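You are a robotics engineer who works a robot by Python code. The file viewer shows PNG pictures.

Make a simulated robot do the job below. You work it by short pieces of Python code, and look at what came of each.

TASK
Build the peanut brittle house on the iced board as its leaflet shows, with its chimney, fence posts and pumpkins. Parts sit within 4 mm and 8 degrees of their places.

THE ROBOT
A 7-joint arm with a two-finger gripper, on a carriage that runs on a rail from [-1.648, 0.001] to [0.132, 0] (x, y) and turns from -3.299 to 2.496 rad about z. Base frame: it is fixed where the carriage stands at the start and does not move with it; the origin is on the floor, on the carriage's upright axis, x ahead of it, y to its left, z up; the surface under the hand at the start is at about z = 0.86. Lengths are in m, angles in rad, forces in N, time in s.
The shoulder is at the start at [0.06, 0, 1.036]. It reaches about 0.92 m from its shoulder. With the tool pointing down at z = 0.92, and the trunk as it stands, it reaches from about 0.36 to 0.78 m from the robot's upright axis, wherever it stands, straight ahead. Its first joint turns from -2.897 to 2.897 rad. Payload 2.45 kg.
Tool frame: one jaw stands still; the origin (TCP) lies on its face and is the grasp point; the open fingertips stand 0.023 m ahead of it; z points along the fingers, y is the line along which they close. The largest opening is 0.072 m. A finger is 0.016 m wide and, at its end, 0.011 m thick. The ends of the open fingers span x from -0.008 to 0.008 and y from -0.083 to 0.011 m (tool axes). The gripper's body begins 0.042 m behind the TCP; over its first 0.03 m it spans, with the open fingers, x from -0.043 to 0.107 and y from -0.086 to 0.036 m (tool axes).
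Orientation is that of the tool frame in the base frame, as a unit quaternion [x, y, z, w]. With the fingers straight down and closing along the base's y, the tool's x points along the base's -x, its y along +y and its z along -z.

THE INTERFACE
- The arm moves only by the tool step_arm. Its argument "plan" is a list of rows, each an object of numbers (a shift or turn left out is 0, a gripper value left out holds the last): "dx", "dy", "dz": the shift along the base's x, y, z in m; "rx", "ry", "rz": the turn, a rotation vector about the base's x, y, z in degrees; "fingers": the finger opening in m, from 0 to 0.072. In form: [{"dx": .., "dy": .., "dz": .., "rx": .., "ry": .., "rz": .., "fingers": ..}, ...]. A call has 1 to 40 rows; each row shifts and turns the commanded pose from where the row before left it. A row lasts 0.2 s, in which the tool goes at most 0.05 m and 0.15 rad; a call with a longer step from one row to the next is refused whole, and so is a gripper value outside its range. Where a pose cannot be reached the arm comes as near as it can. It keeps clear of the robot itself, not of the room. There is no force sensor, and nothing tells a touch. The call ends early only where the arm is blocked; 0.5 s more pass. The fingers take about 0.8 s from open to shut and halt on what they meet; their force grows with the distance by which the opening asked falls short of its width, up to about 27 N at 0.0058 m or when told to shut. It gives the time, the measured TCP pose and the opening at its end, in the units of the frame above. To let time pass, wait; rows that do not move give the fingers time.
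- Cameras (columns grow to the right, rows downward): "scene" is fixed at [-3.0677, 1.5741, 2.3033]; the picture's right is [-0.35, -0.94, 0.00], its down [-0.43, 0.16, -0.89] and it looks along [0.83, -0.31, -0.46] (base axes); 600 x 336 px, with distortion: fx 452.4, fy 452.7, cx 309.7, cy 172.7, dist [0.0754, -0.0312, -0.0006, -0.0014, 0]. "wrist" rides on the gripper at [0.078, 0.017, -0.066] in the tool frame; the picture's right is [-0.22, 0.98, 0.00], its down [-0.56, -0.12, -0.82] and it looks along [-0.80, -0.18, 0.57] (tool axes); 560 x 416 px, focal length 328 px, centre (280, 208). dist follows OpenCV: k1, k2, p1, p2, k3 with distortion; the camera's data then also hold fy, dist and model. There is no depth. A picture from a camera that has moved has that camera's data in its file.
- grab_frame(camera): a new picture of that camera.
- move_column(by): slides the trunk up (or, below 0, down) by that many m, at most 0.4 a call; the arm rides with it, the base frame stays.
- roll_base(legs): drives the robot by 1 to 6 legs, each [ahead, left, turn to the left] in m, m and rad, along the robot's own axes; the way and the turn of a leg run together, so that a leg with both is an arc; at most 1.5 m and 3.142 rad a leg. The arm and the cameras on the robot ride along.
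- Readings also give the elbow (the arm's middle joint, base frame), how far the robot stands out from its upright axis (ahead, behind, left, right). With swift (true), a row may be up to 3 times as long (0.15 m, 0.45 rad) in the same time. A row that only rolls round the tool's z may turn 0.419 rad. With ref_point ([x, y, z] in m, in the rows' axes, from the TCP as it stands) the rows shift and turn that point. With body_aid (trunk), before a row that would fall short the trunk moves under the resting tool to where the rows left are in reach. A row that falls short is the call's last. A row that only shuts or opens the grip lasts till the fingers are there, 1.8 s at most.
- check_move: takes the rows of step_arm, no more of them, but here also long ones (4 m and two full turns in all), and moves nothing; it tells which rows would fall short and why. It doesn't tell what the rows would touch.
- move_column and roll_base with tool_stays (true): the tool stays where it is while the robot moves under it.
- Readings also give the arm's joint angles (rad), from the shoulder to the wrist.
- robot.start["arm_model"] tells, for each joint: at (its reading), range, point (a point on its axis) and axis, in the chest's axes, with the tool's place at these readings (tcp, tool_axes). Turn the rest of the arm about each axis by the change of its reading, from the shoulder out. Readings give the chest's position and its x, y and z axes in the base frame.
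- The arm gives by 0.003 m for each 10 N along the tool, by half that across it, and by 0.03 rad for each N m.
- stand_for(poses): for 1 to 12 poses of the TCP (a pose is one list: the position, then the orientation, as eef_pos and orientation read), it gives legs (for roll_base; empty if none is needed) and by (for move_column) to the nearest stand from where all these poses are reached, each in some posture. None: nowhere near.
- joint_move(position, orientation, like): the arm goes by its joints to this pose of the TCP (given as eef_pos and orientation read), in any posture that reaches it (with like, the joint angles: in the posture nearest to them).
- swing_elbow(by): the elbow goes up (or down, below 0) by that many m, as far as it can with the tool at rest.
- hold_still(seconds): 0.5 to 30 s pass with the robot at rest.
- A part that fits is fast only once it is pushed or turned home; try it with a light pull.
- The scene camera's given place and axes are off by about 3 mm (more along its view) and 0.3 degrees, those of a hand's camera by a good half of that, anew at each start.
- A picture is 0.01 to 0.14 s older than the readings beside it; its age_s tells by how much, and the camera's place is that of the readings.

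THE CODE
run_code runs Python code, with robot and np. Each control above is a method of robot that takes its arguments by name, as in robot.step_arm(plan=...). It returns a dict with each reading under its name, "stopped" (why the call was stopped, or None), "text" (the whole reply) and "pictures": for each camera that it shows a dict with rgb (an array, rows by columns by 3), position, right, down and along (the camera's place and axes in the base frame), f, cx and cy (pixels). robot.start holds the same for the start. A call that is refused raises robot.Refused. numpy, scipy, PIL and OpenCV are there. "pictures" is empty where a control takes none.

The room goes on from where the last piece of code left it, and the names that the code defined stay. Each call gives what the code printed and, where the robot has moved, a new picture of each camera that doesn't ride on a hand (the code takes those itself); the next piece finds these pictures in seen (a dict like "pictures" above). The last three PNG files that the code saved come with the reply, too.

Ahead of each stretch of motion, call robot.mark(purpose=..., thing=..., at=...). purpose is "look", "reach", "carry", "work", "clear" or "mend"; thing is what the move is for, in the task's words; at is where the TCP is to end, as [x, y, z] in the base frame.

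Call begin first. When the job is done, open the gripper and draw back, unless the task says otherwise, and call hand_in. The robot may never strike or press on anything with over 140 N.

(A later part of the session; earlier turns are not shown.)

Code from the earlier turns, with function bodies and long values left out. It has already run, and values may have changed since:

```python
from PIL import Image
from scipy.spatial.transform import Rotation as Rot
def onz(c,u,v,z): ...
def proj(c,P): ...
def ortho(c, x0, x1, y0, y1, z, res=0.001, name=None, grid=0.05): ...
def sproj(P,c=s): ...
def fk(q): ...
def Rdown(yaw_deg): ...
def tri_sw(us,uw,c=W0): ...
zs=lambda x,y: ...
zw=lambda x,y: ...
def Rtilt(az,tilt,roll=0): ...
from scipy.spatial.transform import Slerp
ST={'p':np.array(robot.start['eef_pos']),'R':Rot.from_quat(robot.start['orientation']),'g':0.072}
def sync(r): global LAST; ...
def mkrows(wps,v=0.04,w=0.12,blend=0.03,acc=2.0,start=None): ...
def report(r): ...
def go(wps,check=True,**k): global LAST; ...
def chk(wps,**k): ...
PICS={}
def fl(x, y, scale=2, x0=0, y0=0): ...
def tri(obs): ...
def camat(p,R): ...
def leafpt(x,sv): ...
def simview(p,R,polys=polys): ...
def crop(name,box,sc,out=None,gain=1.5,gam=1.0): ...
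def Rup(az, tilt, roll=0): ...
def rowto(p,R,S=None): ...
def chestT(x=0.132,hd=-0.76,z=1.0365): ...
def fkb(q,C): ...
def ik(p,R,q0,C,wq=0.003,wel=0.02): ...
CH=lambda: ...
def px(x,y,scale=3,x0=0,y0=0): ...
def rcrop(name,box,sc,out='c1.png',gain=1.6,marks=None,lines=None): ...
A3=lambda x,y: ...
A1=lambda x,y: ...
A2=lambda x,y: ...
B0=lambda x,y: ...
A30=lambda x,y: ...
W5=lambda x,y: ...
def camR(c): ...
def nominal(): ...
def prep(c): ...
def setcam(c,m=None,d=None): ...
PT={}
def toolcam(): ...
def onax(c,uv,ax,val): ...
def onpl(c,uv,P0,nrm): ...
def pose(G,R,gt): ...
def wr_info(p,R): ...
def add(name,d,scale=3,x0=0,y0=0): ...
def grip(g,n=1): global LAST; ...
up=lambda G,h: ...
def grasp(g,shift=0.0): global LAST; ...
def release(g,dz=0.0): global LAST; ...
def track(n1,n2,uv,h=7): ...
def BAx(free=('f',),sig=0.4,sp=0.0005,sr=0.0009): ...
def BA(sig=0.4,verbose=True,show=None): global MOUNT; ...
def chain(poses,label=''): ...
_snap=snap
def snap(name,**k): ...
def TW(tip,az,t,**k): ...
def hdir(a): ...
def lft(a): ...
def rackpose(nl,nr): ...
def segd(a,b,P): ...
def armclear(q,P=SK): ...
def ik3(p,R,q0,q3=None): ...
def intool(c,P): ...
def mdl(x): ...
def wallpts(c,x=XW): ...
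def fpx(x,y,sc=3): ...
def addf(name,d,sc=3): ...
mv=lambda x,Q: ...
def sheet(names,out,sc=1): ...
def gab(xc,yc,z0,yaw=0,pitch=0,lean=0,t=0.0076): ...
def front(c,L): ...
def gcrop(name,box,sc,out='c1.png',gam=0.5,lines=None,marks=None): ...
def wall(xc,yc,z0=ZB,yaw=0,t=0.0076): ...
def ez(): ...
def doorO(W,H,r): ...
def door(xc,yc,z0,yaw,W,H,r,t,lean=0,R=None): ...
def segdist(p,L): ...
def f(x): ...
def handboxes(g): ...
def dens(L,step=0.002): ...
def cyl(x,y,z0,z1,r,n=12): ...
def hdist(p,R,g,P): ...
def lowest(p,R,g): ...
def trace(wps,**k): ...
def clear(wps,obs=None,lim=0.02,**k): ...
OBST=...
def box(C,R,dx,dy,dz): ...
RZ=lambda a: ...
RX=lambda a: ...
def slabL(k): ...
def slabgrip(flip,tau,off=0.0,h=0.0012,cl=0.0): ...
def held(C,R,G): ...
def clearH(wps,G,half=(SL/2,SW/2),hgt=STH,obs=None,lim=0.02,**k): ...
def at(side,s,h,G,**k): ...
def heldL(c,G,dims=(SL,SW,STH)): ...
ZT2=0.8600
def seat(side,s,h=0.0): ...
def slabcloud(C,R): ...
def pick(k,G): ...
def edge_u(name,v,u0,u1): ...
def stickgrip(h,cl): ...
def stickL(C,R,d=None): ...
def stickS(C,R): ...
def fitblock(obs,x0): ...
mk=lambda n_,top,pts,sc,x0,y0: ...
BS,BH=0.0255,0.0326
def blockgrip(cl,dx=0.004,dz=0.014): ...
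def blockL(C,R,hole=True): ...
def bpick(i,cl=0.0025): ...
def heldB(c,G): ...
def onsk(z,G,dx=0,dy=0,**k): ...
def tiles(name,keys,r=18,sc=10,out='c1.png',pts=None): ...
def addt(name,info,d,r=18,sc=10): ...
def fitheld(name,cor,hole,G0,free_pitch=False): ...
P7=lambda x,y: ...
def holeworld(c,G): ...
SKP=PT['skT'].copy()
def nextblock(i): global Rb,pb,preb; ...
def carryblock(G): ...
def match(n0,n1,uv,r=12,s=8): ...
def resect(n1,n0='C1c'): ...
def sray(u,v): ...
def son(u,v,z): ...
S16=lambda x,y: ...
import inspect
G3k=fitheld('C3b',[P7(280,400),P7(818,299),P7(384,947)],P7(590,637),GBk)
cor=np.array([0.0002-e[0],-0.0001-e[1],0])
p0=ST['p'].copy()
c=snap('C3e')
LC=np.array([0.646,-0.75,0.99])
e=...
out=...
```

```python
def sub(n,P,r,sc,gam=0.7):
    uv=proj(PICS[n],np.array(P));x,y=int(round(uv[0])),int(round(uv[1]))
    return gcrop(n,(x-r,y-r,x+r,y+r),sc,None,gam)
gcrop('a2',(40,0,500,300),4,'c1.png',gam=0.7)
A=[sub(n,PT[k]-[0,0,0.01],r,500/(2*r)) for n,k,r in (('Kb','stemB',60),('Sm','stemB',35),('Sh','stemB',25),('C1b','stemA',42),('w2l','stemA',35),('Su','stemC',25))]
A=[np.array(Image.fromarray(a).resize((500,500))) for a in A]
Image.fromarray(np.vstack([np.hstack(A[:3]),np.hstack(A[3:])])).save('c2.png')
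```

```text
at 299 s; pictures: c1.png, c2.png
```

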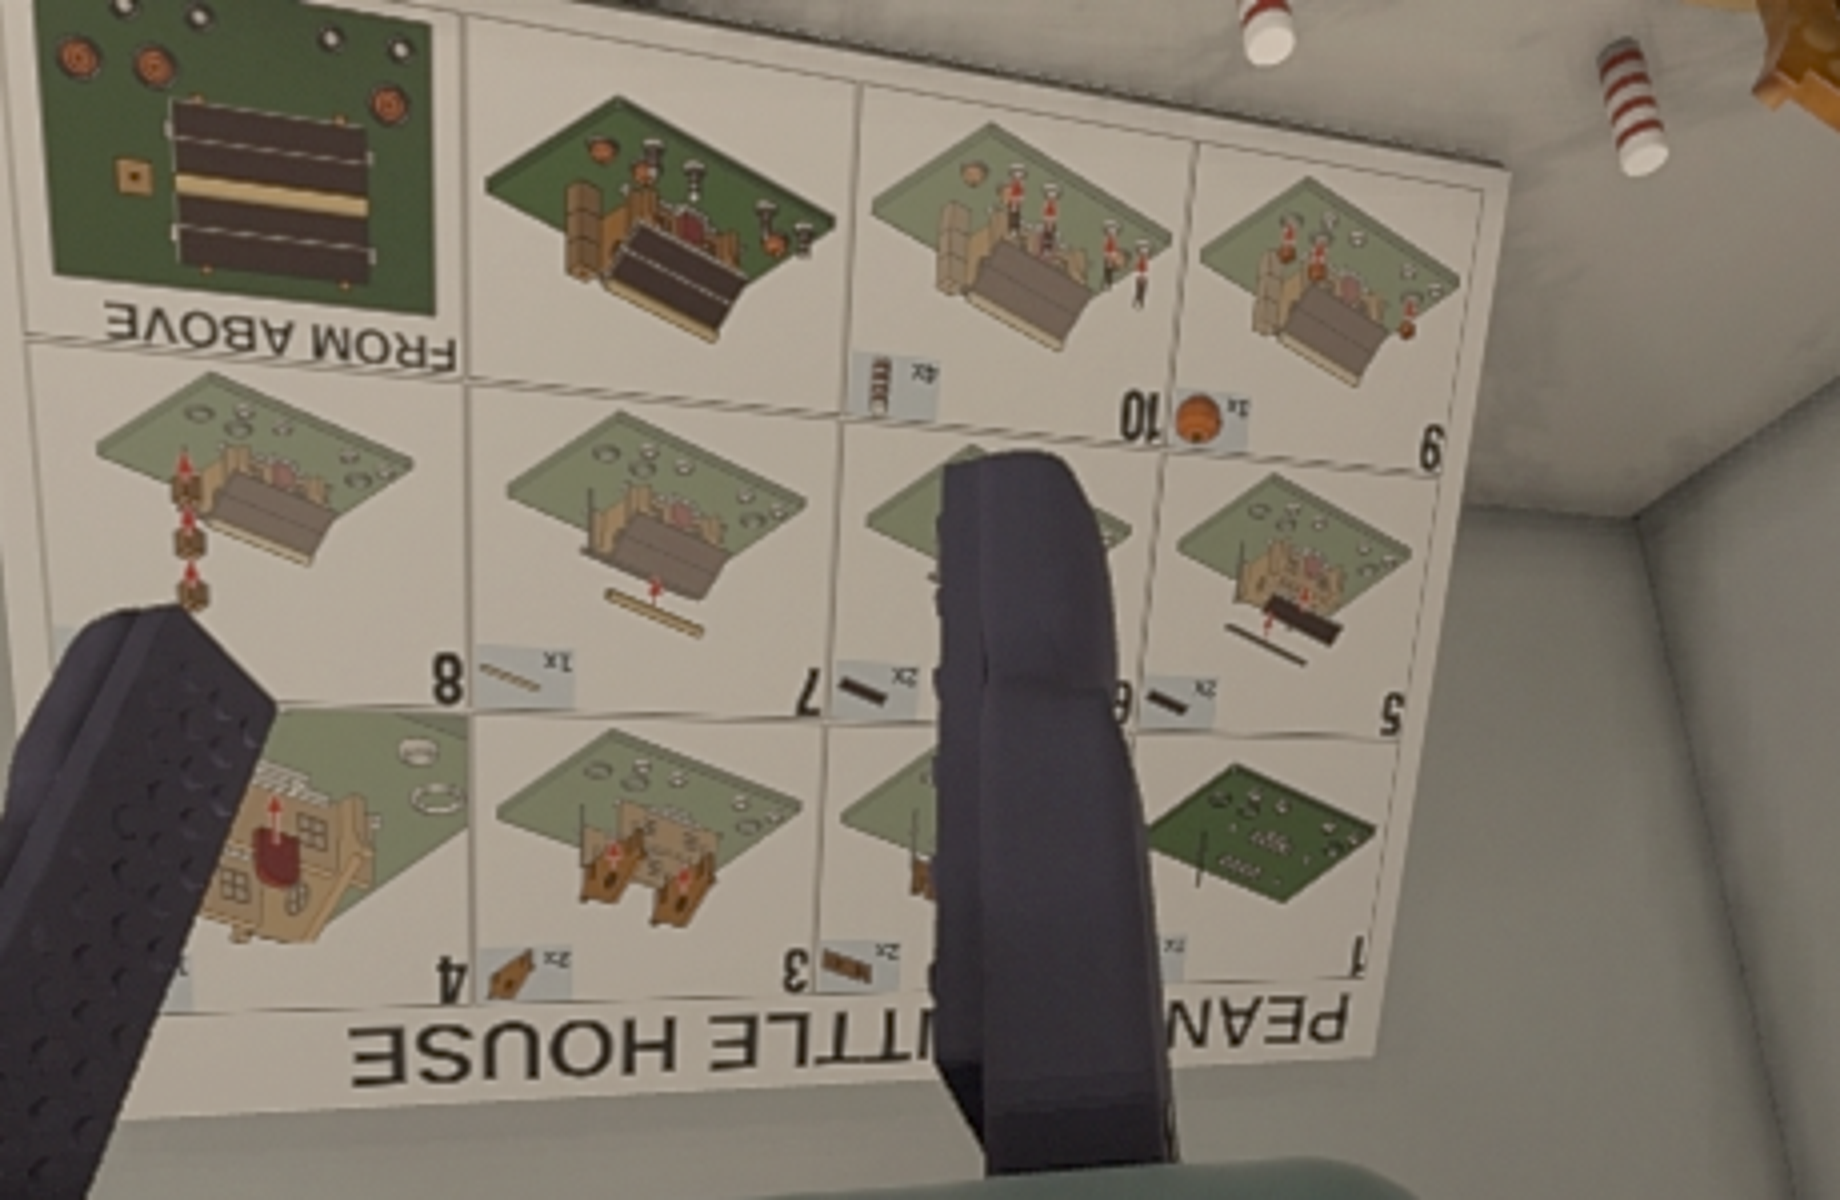

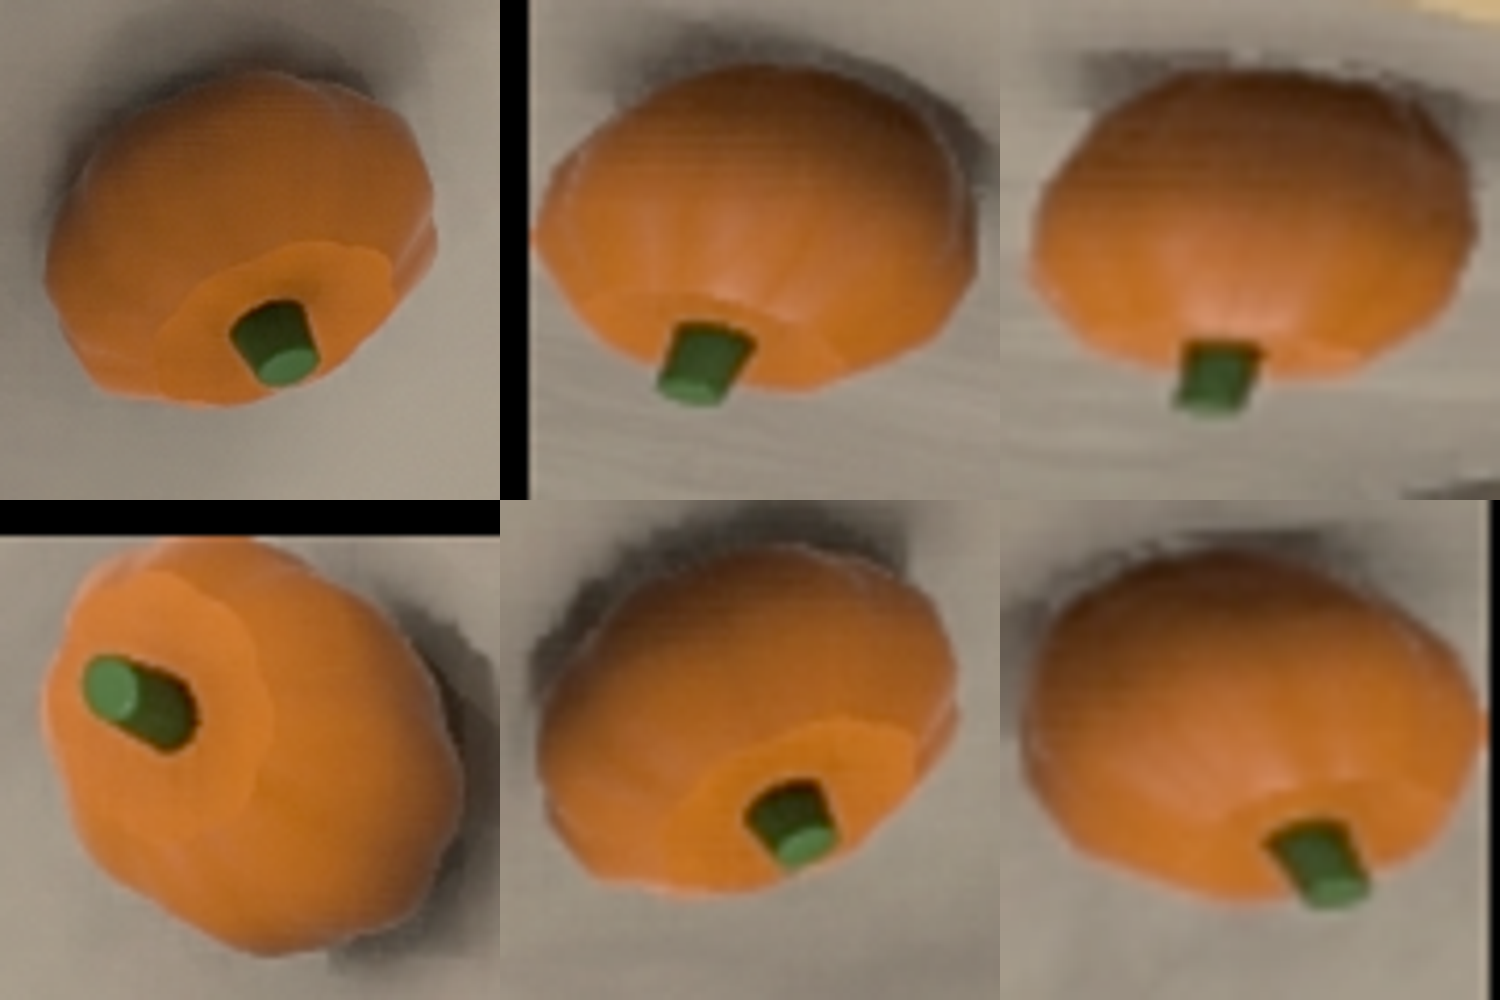

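```python
def circ(x,y,z,r,n=36):
    a=np.linspace(0,2*np.pi,n+1);return np.c_[x+r*np.cos(a),y+r*np.sin(a),np.full(n+1,z)]
PPROF=[(0.0,0.0075),(0.004,0.011),(0.008,0.0122),(0.012,0.011),(0.016,0.0075)]
def pumpL(x,y,z0=0.8602,prof=None): return [circ(x,y,z0+h,r) for h,r in (prof or PPROF)]+[circ(x,y,z0+0.0203,0.0017)]
def sub(n,P,r,sc,gam=0.7,lines=None):
    uv=proj(PICS[n],np.array(P));x,y=int(round(uv[0])),int(round(uv[1]))
    return np.array(Image.fromarray(gcrop(n,(x-r,y-r,x+r,y+r),sc/(2*r),None,gam,lines)).resize((sc,sc)))
A=[sub(n,PT[k]-[0,0,0.01],r,500,lines=pumpL(*PT[k][:2])) for n,k,r in (('Kb','stemB',60),('Sm','stemB',35),('Sh','stemB',25),('C1b','stemA',42),('w2l','stemA',35),('Su','stemC',25))]
Image.fromarray(np.vstack([np.hstack(A[:3]),np.hstack(A[3:])])).save('c2.png')
for k in ('ringF','ring2','ring3','sock1','sock2','sock3','sock4'):
    P=PT[k];out=[]
    for n,cc in PICS.items():
        d=P-np.array(cc['position']);z=d@np.array(cc['along']);uv=proj(cc,P)
        if z>0 and 10<uv[0]<550 and 10<uv[1]<290: out.append((float(round(np.linalg.norm(d),2)),n,round(np.degrees(np.arcsin(-d[2]/np.linalg.norm(d))))))
    print(k,P,sorted(out)[:16])
```

```text
ringF [ 0.7269 -0.3987  0.8796] [(0.16, 'w2j', 39), (0.17, 'w2i', 38), (0.19, 'w2e', 52), (0.2, 'Df', 15), (0.2, 'G1b', 24), (0.2, 'G1b2', 24), (0.2, 'Se', 31), (0.21, 'Sc', 33), (0.21, 'Sd', 31), (0.22, 'De', 24), (0.22, 'Sn', 40), (0.22, 'Sr', 39), (0.22, 'Ss', 38), (0.22, 'w2h', 54), (0.23, 'G2b', 21), (0.24, 'G1a', 32)]
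ring2 [ 0.5469 -0.3967  0.8799] [(0.18, 'C1g', 49), (0.18, 'C1h', 48), (0.19, 'w1f', 63), (0.19, 'w1g', 65), (0.2, 'C2f', 54), (0.2, 'w1e', 62), (0.21, 'C2e', 55), (0.22, 'C1e', 58), (0.22, 'C1f', 58), (0.22, 'w1d', 64), (0.23, 'C3e', 59), (0.25, 'C1d', 62), (0.25, 'C2d', 62), (0.25, 'C3d', 61), (0.25, 'w2l', 29), (0.25, 'w2m', 29)]
ring3 [ 0.4926 -0.3983  0.8793] [(0.15, 'p4h', 52), (0.16, 'p3b', 47), (0.18, 'C1g', 49), (0.18, 'C1h', 48), (0.2, 'C2f', 54), (0.21, 'C2e', 55), (0.22, 'C1e', 58), (0.22, 'C1f', 58), (0.24, 'C3e', 60), (0.25, 'C1d', 62), (0.25, 'C2d', 62), (0.25, 'C3d', 62), (0.26, 'C1c', 63), (0.26, 'C2c', 63), (0.26, 'C3c', 63), (0.26, 'Sa', 24)]
sock1 [ 0.737  -0.3541  0.8849] [(0.13, 'w2i', 47), (0.13, 'w2j', 48), (0.14, 'w2f', 58), (0.14, 'w2g', 57), (0.16, 'Df', 17), (0.16, 'G1b', 28), (0.16, 'G1b2', 28), (0.16, 'w2e', 63), (0.17, 'g1h', 44), (0.18, 'De', 28), (0.18, 'g1g', 50), (0.19, 'G2b', 24), (0.2, 'G1a', 37), (0.2, 'g2f', 45), (0.21, 'Sc', 31), (0.21, 'Sd', 29)]
sock2 [ 0.682  -0.3538  0.8851] [(0.15, 'w2f', 49), (0.15, 'w2g', 49), (0.16, 'Sd', 39), (0.16, 'Se', 38), (0.16, 'w2j', 36), (0.17, 'Sc', 41), (0.17, 'w2i', 36), (0.18, 'w2e', 55), (0.2, 'Sf', 48), (0.2, 'w1f', 54), (0.2, 'w1i', 51), (0.21, 'w1e', 52), (0.21, 'w1g', 52), (0.21, 'w1h', 51), (0.22, 'De', 22), (0.22, 'w2h', 52)]
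sock3 [ 0.5819 -0.3539  0.8853] [(0.19, 'w1f', 58), (0.19, 'w1g', 58), (0.19, 'w1h', 57), (0.19, 'w1i', 57), (0.2, 'w1e', 56), (0.23, 'C2f', 43), (0.23, 'w1d', 59), (0.24, 'C2e', 44), (0.25, 'C1e', 48), (0.25, 'C1f', 48), (0.26, 'C3e', 49), (0.26, 'w2l', 27), (0.26, 'w2m', 27), (0.26, 'w2n', 26), (0.27, 'C3d', 52), (0.27, 'Kd', 42)]
sock4 [ 0.5269 -0.354   0.8852] [(0.23, 'C2e', 45), (0.23, 'C2f', 45), (0.24, 'C1e', 50), (0.24, 'C1f', 50), (0.25, 'C3e', 51), (0.27, 'C1d', 54), (0.27, 'C2d', 54), (0.27, 'C3d', 53), (0.28, 'C1c', 55), (0.28, 'C2c', 55), (0.28, 'C3c', 55), (0.28, 'Sa', 21), (0.29, 'w2l', 24), (0.29, 'w2m', 24), (0.29, 'w2n', 23), (0.3, 'Kd', 37)]
at 299 s; pictures: c2.png
```

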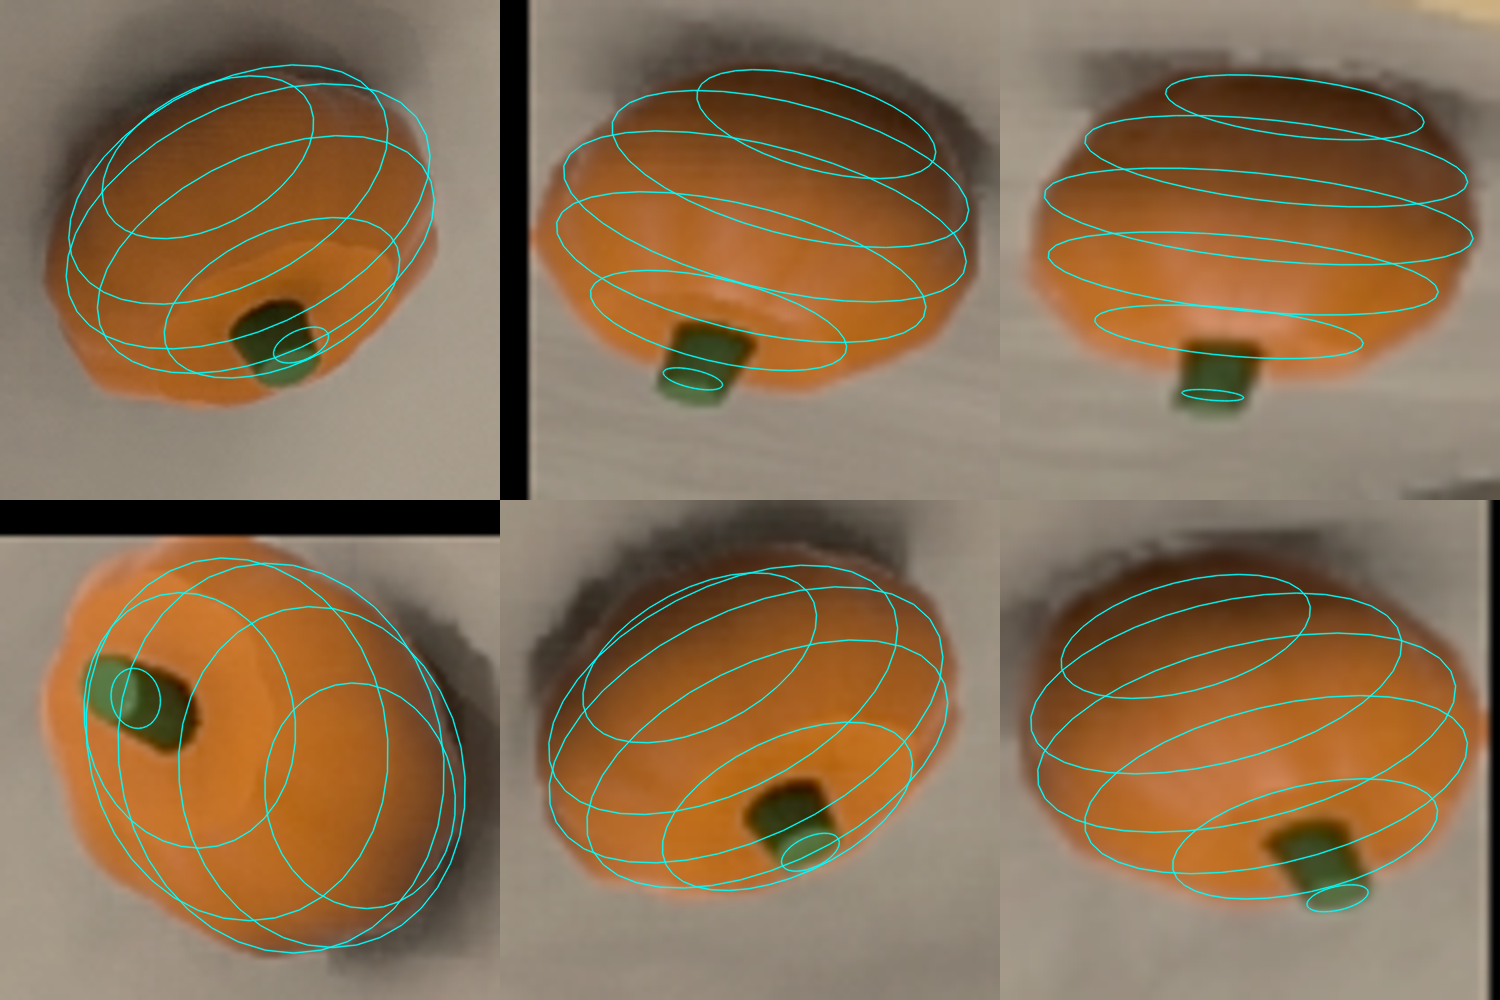

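```python
PPROF=[(0.0,0.0075),(0.005,0.0117),(0.009,0.0127),(0.013,0.0117),(0.0172,0.0075)]
ringL=lambda P:[circ(P[0],P[1],P[2]-0.001,0.0098),circ(P[0],P[1],P[2]-0.001,0.0142)]
sockL=lambda P:[circ(P[0],P[1],P[2]-0.001,0.0063),circ(P[0],P[1],P[2]-0.001,0.0102),circ(P[0],P[1],0.8775,0.0063)]
A=[sub(n,PT[k],r,500,gam=1.0,lines=ringL(PT[k])) for n,k,r in (('w2j','ringF',45),('w1f','ring2',35),('p4h','ring3',45))]
A+=[sub(n,PT[k],r,500,gam=1.0,lines=sockL(PT[k])) for n,k,r in (('w2e','sock1',35),('w2f','sock1',40),('w1f','sock3',30))]
Image.fromarray(np.vstack([np.hstack(A[:3]),np.hstack(A[3:])])).save('c2.png')
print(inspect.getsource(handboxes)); print({k:(len(v),v.min(0).round(3),v.max(0).round(3)) for k,v in OBST.items()})
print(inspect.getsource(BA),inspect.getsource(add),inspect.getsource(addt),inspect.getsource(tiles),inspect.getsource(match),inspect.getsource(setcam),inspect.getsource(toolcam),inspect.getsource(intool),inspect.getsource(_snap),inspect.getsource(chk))
```

```text
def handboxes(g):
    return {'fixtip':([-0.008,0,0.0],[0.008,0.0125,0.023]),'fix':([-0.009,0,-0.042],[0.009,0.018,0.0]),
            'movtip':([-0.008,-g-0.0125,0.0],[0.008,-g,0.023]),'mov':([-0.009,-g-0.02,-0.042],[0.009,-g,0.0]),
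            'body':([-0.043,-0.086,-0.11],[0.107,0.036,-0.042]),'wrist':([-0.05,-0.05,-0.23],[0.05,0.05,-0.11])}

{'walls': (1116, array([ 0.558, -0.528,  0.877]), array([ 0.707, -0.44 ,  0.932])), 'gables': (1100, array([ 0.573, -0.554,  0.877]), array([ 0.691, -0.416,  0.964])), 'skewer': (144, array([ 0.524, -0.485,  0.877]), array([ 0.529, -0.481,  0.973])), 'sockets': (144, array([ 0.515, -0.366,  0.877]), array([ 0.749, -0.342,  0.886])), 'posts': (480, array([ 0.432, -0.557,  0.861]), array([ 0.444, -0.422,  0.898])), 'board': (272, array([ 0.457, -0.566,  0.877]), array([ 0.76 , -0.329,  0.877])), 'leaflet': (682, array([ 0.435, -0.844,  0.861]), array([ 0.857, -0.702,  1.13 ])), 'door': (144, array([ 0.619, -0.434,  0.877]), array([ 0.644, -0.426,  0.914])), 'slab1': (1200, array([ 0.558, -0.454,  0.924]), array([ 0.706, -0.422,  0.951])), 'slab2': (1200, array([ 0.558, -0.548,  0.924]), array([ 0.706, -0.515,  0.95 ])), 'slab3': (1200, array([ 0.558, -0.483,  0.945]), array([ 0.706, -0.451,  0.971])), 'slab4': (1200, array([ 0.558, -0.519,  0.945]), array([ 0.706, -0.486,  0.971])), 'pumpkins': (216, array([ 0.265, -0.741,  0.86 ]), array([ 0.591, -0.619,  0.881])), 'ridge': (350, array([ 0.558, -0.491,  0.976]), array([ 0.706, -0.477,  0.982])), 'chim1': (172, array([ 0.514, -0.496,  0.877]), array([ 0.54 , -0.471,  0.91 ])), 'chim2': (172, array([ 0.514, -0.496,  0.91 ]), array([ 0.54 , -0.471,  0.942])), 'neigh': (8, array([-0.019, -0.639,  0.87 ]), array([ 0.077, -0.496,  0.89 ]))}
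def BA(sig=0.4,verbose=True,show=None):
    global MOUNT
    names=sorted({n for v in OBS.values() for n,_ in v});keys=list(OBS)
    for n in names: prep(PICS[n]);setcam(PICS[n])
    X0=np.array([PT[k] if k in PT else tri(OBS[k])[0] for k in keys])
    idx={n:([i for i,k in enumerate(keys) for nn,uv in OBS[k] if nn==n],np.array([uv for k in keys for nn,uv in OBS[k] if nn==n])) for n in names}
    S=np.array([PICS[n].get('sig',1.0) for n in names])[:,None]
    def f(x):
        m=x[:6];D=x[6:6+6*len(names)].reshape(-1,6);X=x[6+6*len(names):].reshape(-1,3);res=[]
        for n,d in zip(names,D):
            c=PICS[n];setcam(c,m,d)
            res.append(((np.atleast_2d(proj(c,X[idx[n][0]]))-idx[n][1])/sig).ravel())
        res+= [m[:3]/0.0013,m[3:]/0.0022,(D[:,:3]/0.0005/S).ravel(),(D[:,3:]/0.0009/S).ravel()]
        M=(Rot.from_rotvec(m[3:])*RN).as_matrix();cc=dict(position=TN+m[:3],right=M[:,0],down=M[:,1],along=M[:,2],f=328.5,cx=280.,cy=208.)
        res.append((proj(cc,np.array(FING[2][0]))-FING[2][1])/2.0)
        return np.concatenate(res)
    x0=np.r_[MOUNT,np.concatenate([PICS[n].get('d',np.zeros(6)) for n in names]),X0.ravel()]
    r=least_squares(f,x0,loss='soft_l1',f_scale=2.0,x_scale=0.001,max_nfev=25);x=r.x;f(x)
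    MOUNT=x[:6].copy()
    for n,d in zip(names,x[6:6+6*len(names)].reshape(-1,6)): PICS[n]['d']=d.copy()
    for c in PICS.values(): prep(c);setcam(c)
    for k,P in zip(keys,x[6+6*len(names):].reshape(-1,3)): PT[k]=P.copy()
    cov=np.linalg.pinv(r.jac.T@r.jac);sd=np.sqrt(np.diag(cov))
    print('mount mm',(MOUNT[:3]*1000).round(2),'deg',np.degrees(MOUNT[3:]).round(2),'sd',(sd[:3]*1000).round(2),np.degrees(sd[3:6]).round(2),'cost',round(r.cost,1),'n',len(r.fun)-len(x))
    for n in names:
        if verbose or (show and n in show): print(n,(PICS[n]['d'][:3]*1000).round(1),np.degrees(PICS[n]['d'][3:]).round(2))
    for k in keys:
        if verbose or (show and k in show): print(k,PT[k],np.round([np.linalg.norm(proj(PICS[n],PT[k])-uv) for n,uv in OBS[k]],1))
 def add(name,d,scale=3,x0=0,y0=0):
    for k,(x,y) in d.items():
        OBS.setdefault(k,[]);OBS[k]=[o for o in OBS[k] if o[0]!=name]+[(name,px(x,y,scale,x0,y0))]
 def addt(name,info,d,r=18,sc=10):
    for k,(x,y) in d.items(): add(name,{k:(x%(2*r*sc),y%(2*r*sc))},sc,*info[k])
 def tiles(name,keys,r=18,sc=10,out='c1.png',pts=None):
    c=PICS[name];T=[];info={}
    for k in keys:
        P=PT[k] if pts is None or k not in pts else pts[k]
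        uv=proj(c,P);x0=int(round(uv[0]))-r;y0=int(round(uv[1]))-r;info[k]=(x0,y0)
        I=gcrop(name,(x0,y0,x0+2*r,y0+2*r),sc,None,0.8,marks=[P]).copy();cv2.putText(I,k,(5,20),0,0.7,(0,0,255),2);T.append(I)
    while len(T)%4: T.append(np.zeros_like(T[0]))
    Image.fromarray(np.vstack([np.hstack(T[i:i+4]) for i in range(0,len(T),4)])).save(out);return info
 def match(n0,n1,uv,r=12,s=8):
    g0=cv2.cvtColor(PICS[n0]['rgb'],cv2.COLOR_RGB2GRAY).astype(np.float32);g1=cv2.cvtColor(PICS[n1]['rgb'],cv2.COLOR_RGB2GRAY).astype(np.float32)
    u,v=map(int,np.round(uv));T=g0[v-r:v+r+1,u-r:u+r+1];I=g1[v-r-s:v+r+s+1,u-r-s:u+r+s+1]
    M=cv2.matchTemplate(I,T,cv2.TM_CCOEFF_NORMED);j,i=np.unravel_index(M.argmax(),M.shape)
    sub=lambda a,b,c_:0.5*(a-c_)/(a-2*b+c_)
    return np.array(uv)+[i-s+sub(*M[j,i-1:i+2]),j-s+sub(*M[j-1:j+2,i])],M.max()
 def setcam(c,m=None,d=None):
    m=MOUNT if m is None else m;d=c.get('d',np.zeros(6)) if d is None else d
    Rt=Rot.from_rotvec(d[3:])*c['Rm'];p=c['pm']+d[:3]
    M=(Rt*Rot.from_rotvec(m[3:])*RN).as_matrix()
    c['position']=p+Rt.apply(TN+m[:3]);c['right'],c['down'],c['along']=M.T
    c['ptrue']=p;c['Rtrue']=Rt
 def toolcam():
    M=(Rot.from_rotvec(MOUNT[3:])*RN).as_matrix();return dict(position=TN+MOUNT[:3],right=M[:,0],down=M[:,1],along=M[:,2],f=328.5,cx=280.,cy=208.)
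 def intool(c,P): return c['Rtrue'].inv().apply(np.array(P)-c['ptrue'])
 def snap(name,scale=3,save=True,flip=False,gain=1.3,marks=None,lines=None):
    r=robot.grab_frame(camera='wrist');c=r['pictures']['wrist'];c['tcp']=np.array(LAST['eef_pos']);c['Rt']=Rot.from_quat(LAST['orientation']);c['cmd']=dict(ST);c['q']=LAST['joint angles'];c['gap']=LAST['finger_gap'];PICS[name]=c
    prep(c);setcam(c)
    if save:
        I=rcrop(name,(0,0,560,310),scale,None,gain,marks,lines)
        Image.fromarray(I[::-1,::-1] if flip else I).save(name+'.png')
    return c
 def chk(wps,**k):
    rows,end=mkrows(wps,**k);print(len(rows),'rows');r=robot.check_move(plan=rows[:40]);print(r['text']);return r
at 299 s; pictures: c2.png
```

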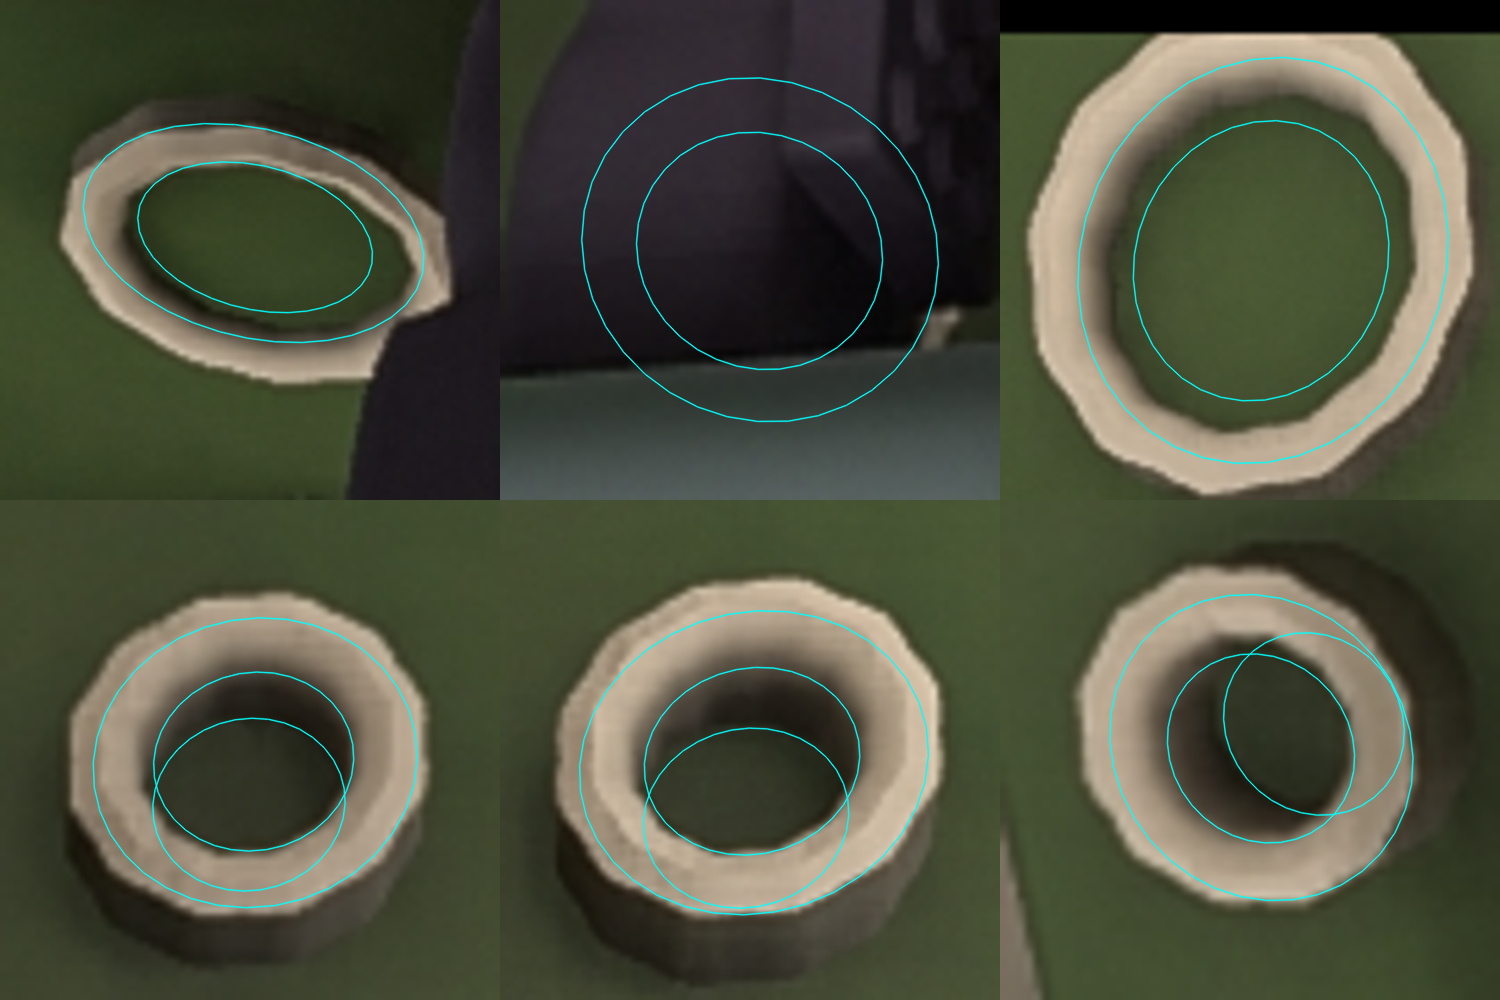

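```python
ZB=0.8772
PR=0.0127
PUM={k:PT['stem'+k][:2].copy() for k in 'ABC'}
RING={1:np.array([0.7269,-0.3987]),2:np.array([0.547,-0.3967]),3:np.array([0.4932,-0.3983])}
def pumpP(x,y,z0): return np.vstack([circ(x,y,z0+h,r,16) for h,r in PPROF]+[np.array([[x,y,z0+0.021]])])
OBST.pop('pumpkins',None)
for k in 'ABC': OBST['pump'+k]=pumpP(*PUM[k],ZT2)
for k,P in RING.items(): OBST['ring%d'%k]=np.vstack([circ(P[0],P[1],0.8803,r,24) for r in (0.013,0.015)])
OBST['chim3']=dens(box([SKP[0],SKP[1],0.947],RZ(0),BS,BS,0.0345))
def pgrip(R0,cl,h=0.006):
    """pumpkin's frame: origin at its foot. R0: tool orientation for yaw 0"""
    zx=R0.apply([1,0,0])[2];sg=-1 if zx>0 else 1;t=np.arcsin(abs(zx))
    xc=sg*0.002;zc=0.023-(h-0.006*np.sin(t))/np.cos(t)
    return (np.array([0,0,0.009])-R0.apply([xc,-(PR+cl),zc]),R0)
GA=pgrip(Rup(0,15),0.003)
pA,RA=held([*PUM['A'],ZT2-0.002],RZ(-10),GA);print(pA)
ax=ST['R'].apply([0,0,1]);p0=ST['p']+[0,0,0.003]
S0=dict(p=p0,R=ST['R'],g=0.037)
w1=p0+[0,-0.003,0];w2=w1-0.035*ax+[0,0,0.004]
sl=Slerp([0,1],Rot.concatenate([ST['R'],RA]))
wps=[dict(p=w1,v=0.006,b=0.002),dict(p=w2,v=0.02,b=0.015),dict(p=[0.50,-0.59,1.005],R=sl(0.5),b=0.04),dict(p=pA+[0,0,0.06],R=RA,b=0.025),dict(p=pA+[0,0,0.032],v=0.02)]
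clear(wps,start=S0,v=0.035);clear([dict(p=pA)],start=dict(p=wps[-1]['p'],R=RA,g=0.037))
chk(wps+[dict(p=pA)],v=0.035)
print(wr_info(pA,RA))
```

```text
[ 0.5726 -0.6473  0.8853]
clearance: skewer 11.3 mm (fixtip, row 0.0/11); chim2 14.6 mm (fixtip, row 0.0/11); pumpA 18.1 mm (fixtip, row 11.0/11); chim3 0.5 mm (fixtip, row 0.0/11) | lowest z 0.8930
clearance: gables 6.5 mm (body, row 3.0/3); slab2 8.9 mm (body, row 2.0/3); pumpA 3.2 mm (fixtip, row 2.3/3) | lowest z 0.8610
13 rows
every row is in reach
wrist [ 0.526 -0.639  1.061] dist 0.6953
at 299 s; pictures: scene
```

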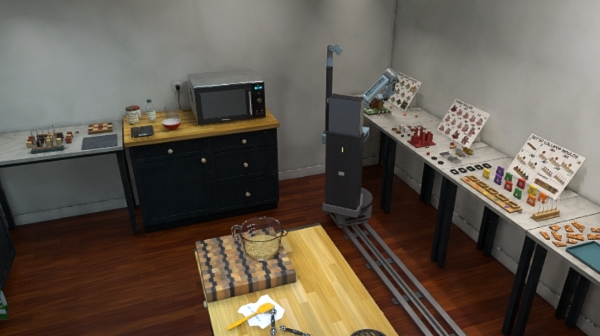

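```python
for t in (10,15,20,25):
    G=pgrip(Rup(0,t),0.003)
    for yw in (10,0,-10,-20,-30,-40,-50):
        p_,R_=held([*PUM['A'],ZT2-0.002],RZ(yw),G)
        D={n:min(hdist(p_+[0,0,dz],R_,0.037,P)[0] for dz in (0,0.01,0.02,0.04)) for n,P in OBST.items() if n!='pumpA'}
        k=sorted(D,key=D.get)[:3];print(t,yw,[(n,round(D[n]*1000)) for n in k],wr_info(p_,R_)[-6:])
```

```text
10 10 [('slab2', 9), ('gables', 10), ('walls', 23)] 0.7192
10 0 [('gables', 9), ('slab2', 14), ('board', 26)] 0.7128
10 -10 [('gables', 7), ('slab2', 9), ('board', 25)] 0.7066
10 -20 [('slab2', 2), ('gables', 2), ('walls', 21)] 0.7008
10 -30 [('gables', -3), ('slab2', -2), ('walls', 17)] 0.6954
10 -40 [('gables', -3), ('slab2', -2), ('leaflet', 11)] 0.6906
10 -50 [('slab2', 0), ('gables', 7), ('leaflet', 8)] 0.6868
15 10 [('gables', 12), ('slab2', 12), ('board', 27)] 0.7129
15 0 [('gables', 10), ('slab2', 14), ('board', 26)] 0.7039
15 -10 [('gables', 7), ('slab2', 9), ('board', 24)] 0.6953
15 -20 [('slab2', 2), ('gables', 2), ('walls', 21)] 0.6872
15 -30 [('gables', -5), ('slab2', -4), ('walls', 14)] 0.6801
15 -40 [('gables', -7), ('slab2', -5), ('walls', 13)] 0.6742
15 -50 [('slab2', -4), ('gables', 1), ('walls', 13)] 0.6696
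20 10 [('gables', 14), ('slab2', 14), ('board', 27)] 0.7071
20 0 [('gables', 10), ('slab2', 14), ('board', 26)] 0.6954
20 -10 [('gables', 7), ('slab2', 9), ('board', 24)] 0.6843
20 -20 [('slab2', 2), ('gables', 2), ('walls', 21)] 0.6741
20 -30 [('slab2', -6), ('gables', -5), ('walls', 10)] 0.6653
20 -40 [('gables', -10), ('slab2', -8), ('walls', 7)] 0.6581
20 -50 [('slab2', -8), ('gables', -5), ('walls', 8)] 0.6528
25 10 [('slab2', 16), ('gables', 16), ('board', 28)] 0.7018
25 0 [('gables', 12), ('slab2', 14), ('board', 25)] 0.6874
25 -10 [('gables', 7), ('slab2', 9), ('board', 24)] 0.6738
25 -20 [('slab2', 2), ('gables', 2), ('walls', 21)] 0.6615
25 -30 [('slab2', -8), ('gables', -5), ('walls', 10)] 0.6509
25 -40 [('gables', -13), ('slab2', -11), ('walls', 2)] 0.6424
25 -50 [('gables', -11), ('slab2', -11), ('walls', 1)] 0.6365
at 299 s; pictures: none, as the robot has not moved
```

```python
GA=pgrip(Rup(0,18),0.003);YA=6
pA,RA=held([*PUM['A'],ZT2-0.002],RZ(YA),GA);print(pA)
sl=Slerp([0,1],Rot.concatenate([ST['R'],RA]))
wps=[dict(p=w1,v=0.006,b=0.002),dict(p=w2,v=0.02,b=0.015),dict(p=[0.50,-0.59,1.005],R=sl(0.5),b=0.04),dict(p=pA+[0,0,0.06],R=RA,b=0.025),dict(p=pA+[0,0,0.03],v=0.02)]
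clear(wps,start=S0,v=0.035);clear([dict(p=pA)],start=dict(p=wps[-1]['p'],R=RA,g=0.037))
r=chk(wps+[dict(p=pA)],v=0.035)
if 'every row is in reach' in r['text']:
    robot.mark(purpose='clear',thing='third chimney block',at=[float(v) for v in w2])
    release(0.037,0.003)
    c=snap('C3f',save=False); gcrop('C3f',(150,60,350,220),5,'c1.png',gam=0.8)
    robot.mark(purpose='reach',thing='first pumpkin',at=[float(v) for v in pA])
    go(wps,v=0.035)
    c=snap('Ua',lines=pumpL(*PUM['A']))
```

```text
[ 0.576  -0.6484  0.8853]
clearance: skewer 11.3 mm (fixtip, row 0.0/11); chim2 14.6 mm (fixtip, row 0.0/11); pumpA 16.5 mm (fixtip, row 11.0/11); chim3 0.5 mm (fixtip, row 0.0/11) | lowest z 0.8910
clearance: gables 11.8 mm (body, row 3.0/3); slab2 13.9 mm (body, row 3.0/3); pumpA 3.1 mm (fixtip, row 2.0/3) | lowest z 0.8610
13 rows
every row is in reach
t 300.3 pos [0.514, -0.496, 0.982] err mm [-1.4  0.7  3.3] deg [ 0.09  0.19 -0.21] gap 0.0372 q [0.913, 0.784, 0.782, 1.84, 0.419, 0.424, 1.428] chest z 1.0382 stopped None
t 303.0 pos [0.5747, -0.6464, 0.9178] err mm [-1.3  2.   2.5] deg [-0.06  0.02  0.26] gap 0.0372 q [0.387, 1.157, 0.241, 0.784, -0.279, 1.276, 1.593] chest z 1.0359 stopped None
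at 303 s; pictures: scene, c1.png, Ua.png
```

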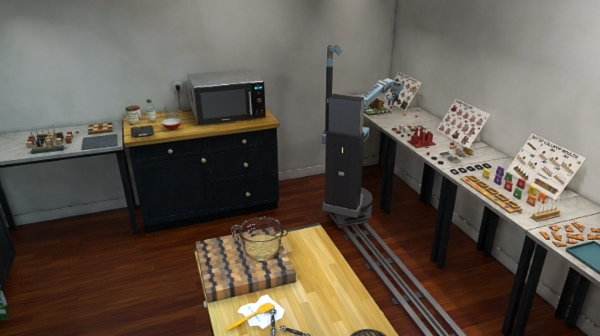

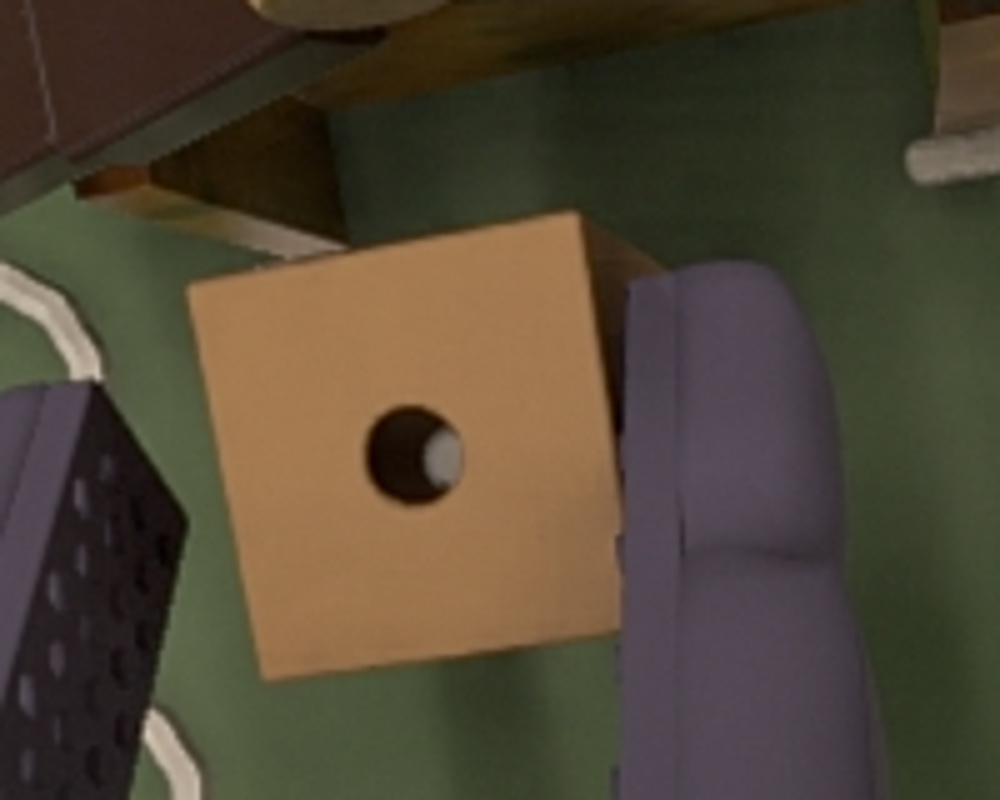

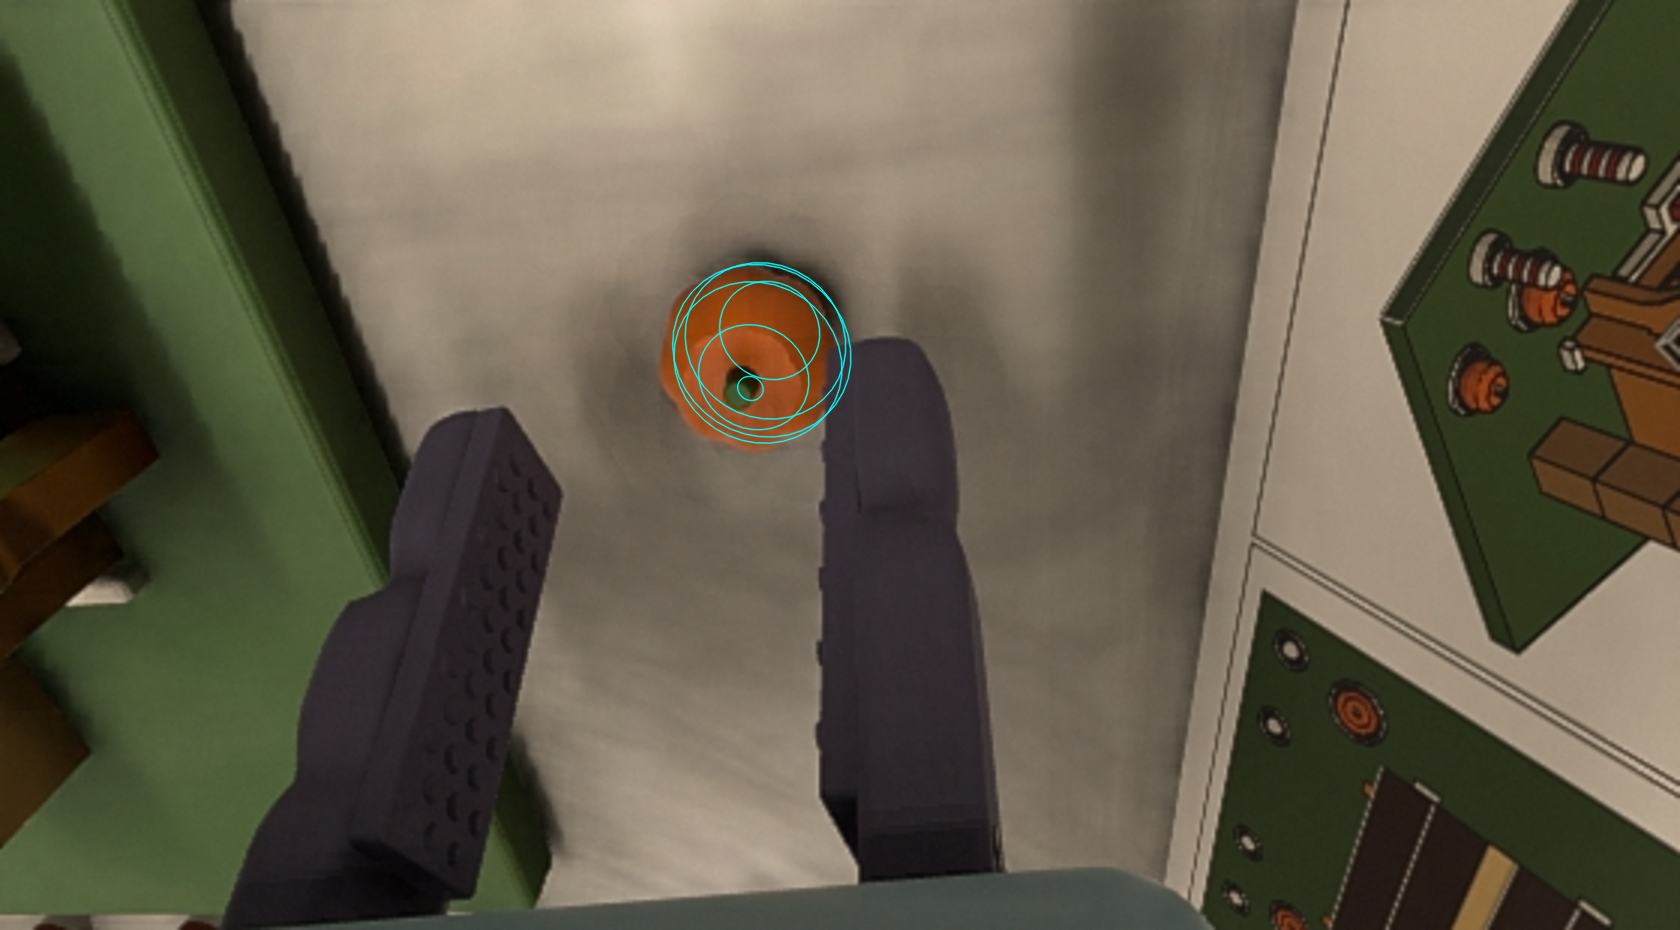

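```python
gcrop('Ua',(205,75,305,165),10,'c1.png',gam=0.7)
print(c['ptrue'],c['cmd']['p'])
```

```text
[ 0.575  -0.6461  0.917 ] [ 0.576  -0.6484  0.9153]
at 303 s; pictures: c1.png
```

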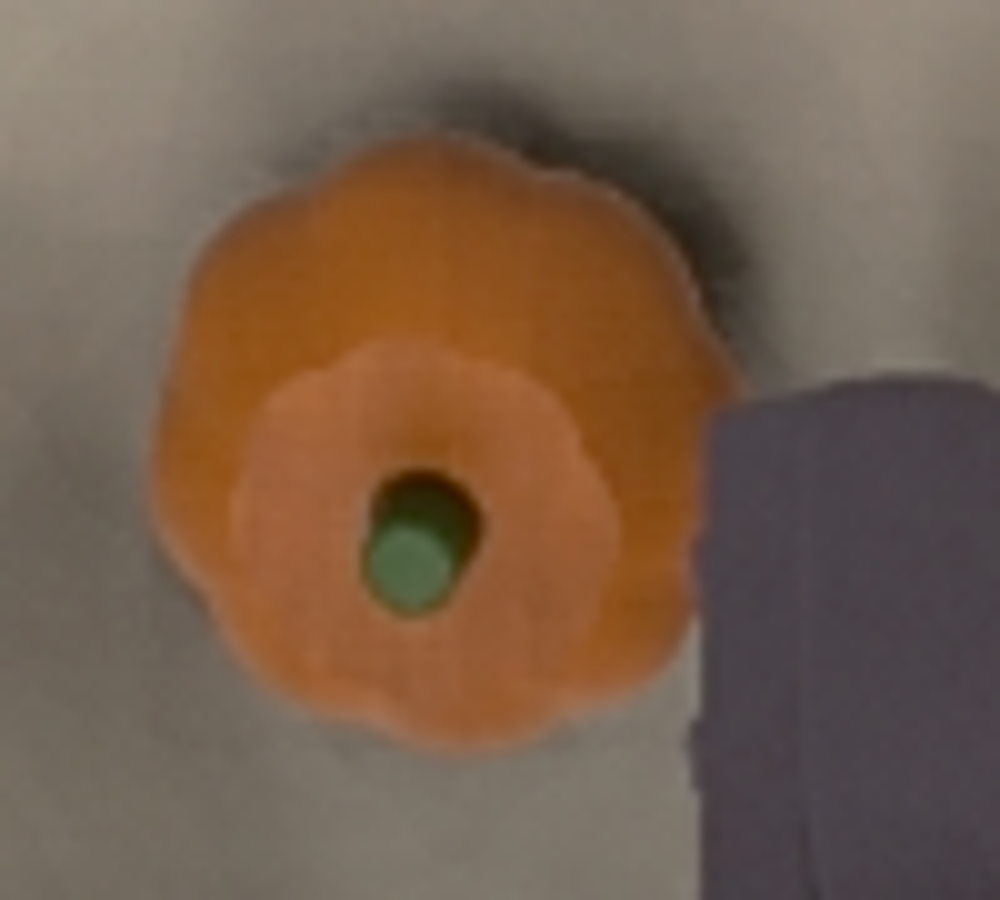

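```python
H=onax(c,px(410,567,10,205,75),2,0.8808); d=c['ptrue']-c['cmd']['p']; print(H,d,PUM['A'])
pA,RA=held([H[0]-d[0],H[1]-d[1],ZT2-0.002],RZ(YA),GA);print(pA)
wps=[dict(p=pA+[0,0,0.018],v=0.012,b=0.004),dict(p=pA,v=0.01)]
clear(wps)
go(wps);print(ez())
grasp(0.018,0.003)
c=snap('Ub');gcrop('Ub',(170,70,310,200),8,'c1.png',gam=0.7)
```

```text
[ 0.5775 -0.6306  0.8808] [-0.0009  0.0023  0.0017] [ 0.5782 -0.6323]
[ 0.5762 -0.6489  0.8853]
clearance: gables 12.2 mm (body, row 4.0/4); slab2 14.4 mm (body, row 4.0/4); pumpA 3.6 mm (fixtip, row 3.0/4) | lowest z 0.8610
t 304.0 pos [0.5762, -0.6476, 0.8855] err mm [0.  1.3 0.2] deg [-0.06  0.02  0.26] gap 0.0372 q [0.387, 1.197, 0.239, 0.789, -0.26, 1.22, 1.6] chest z 1.0359 stopped None
[0.0047 1.2976 0.1536]
t 305.3 pos [0.5759, -0.6449, 0.8868] err mm [0.  1.  1.5] deg [-0.15 -0.1   0.13] gap 0.0239 q [0.389, 1.187, 0.241, 0.815, -0.255, 1.201, 1.607] chest z 1.0359 stopped None
at 305 s; pictures: scene, Ub.png, c1.png
```

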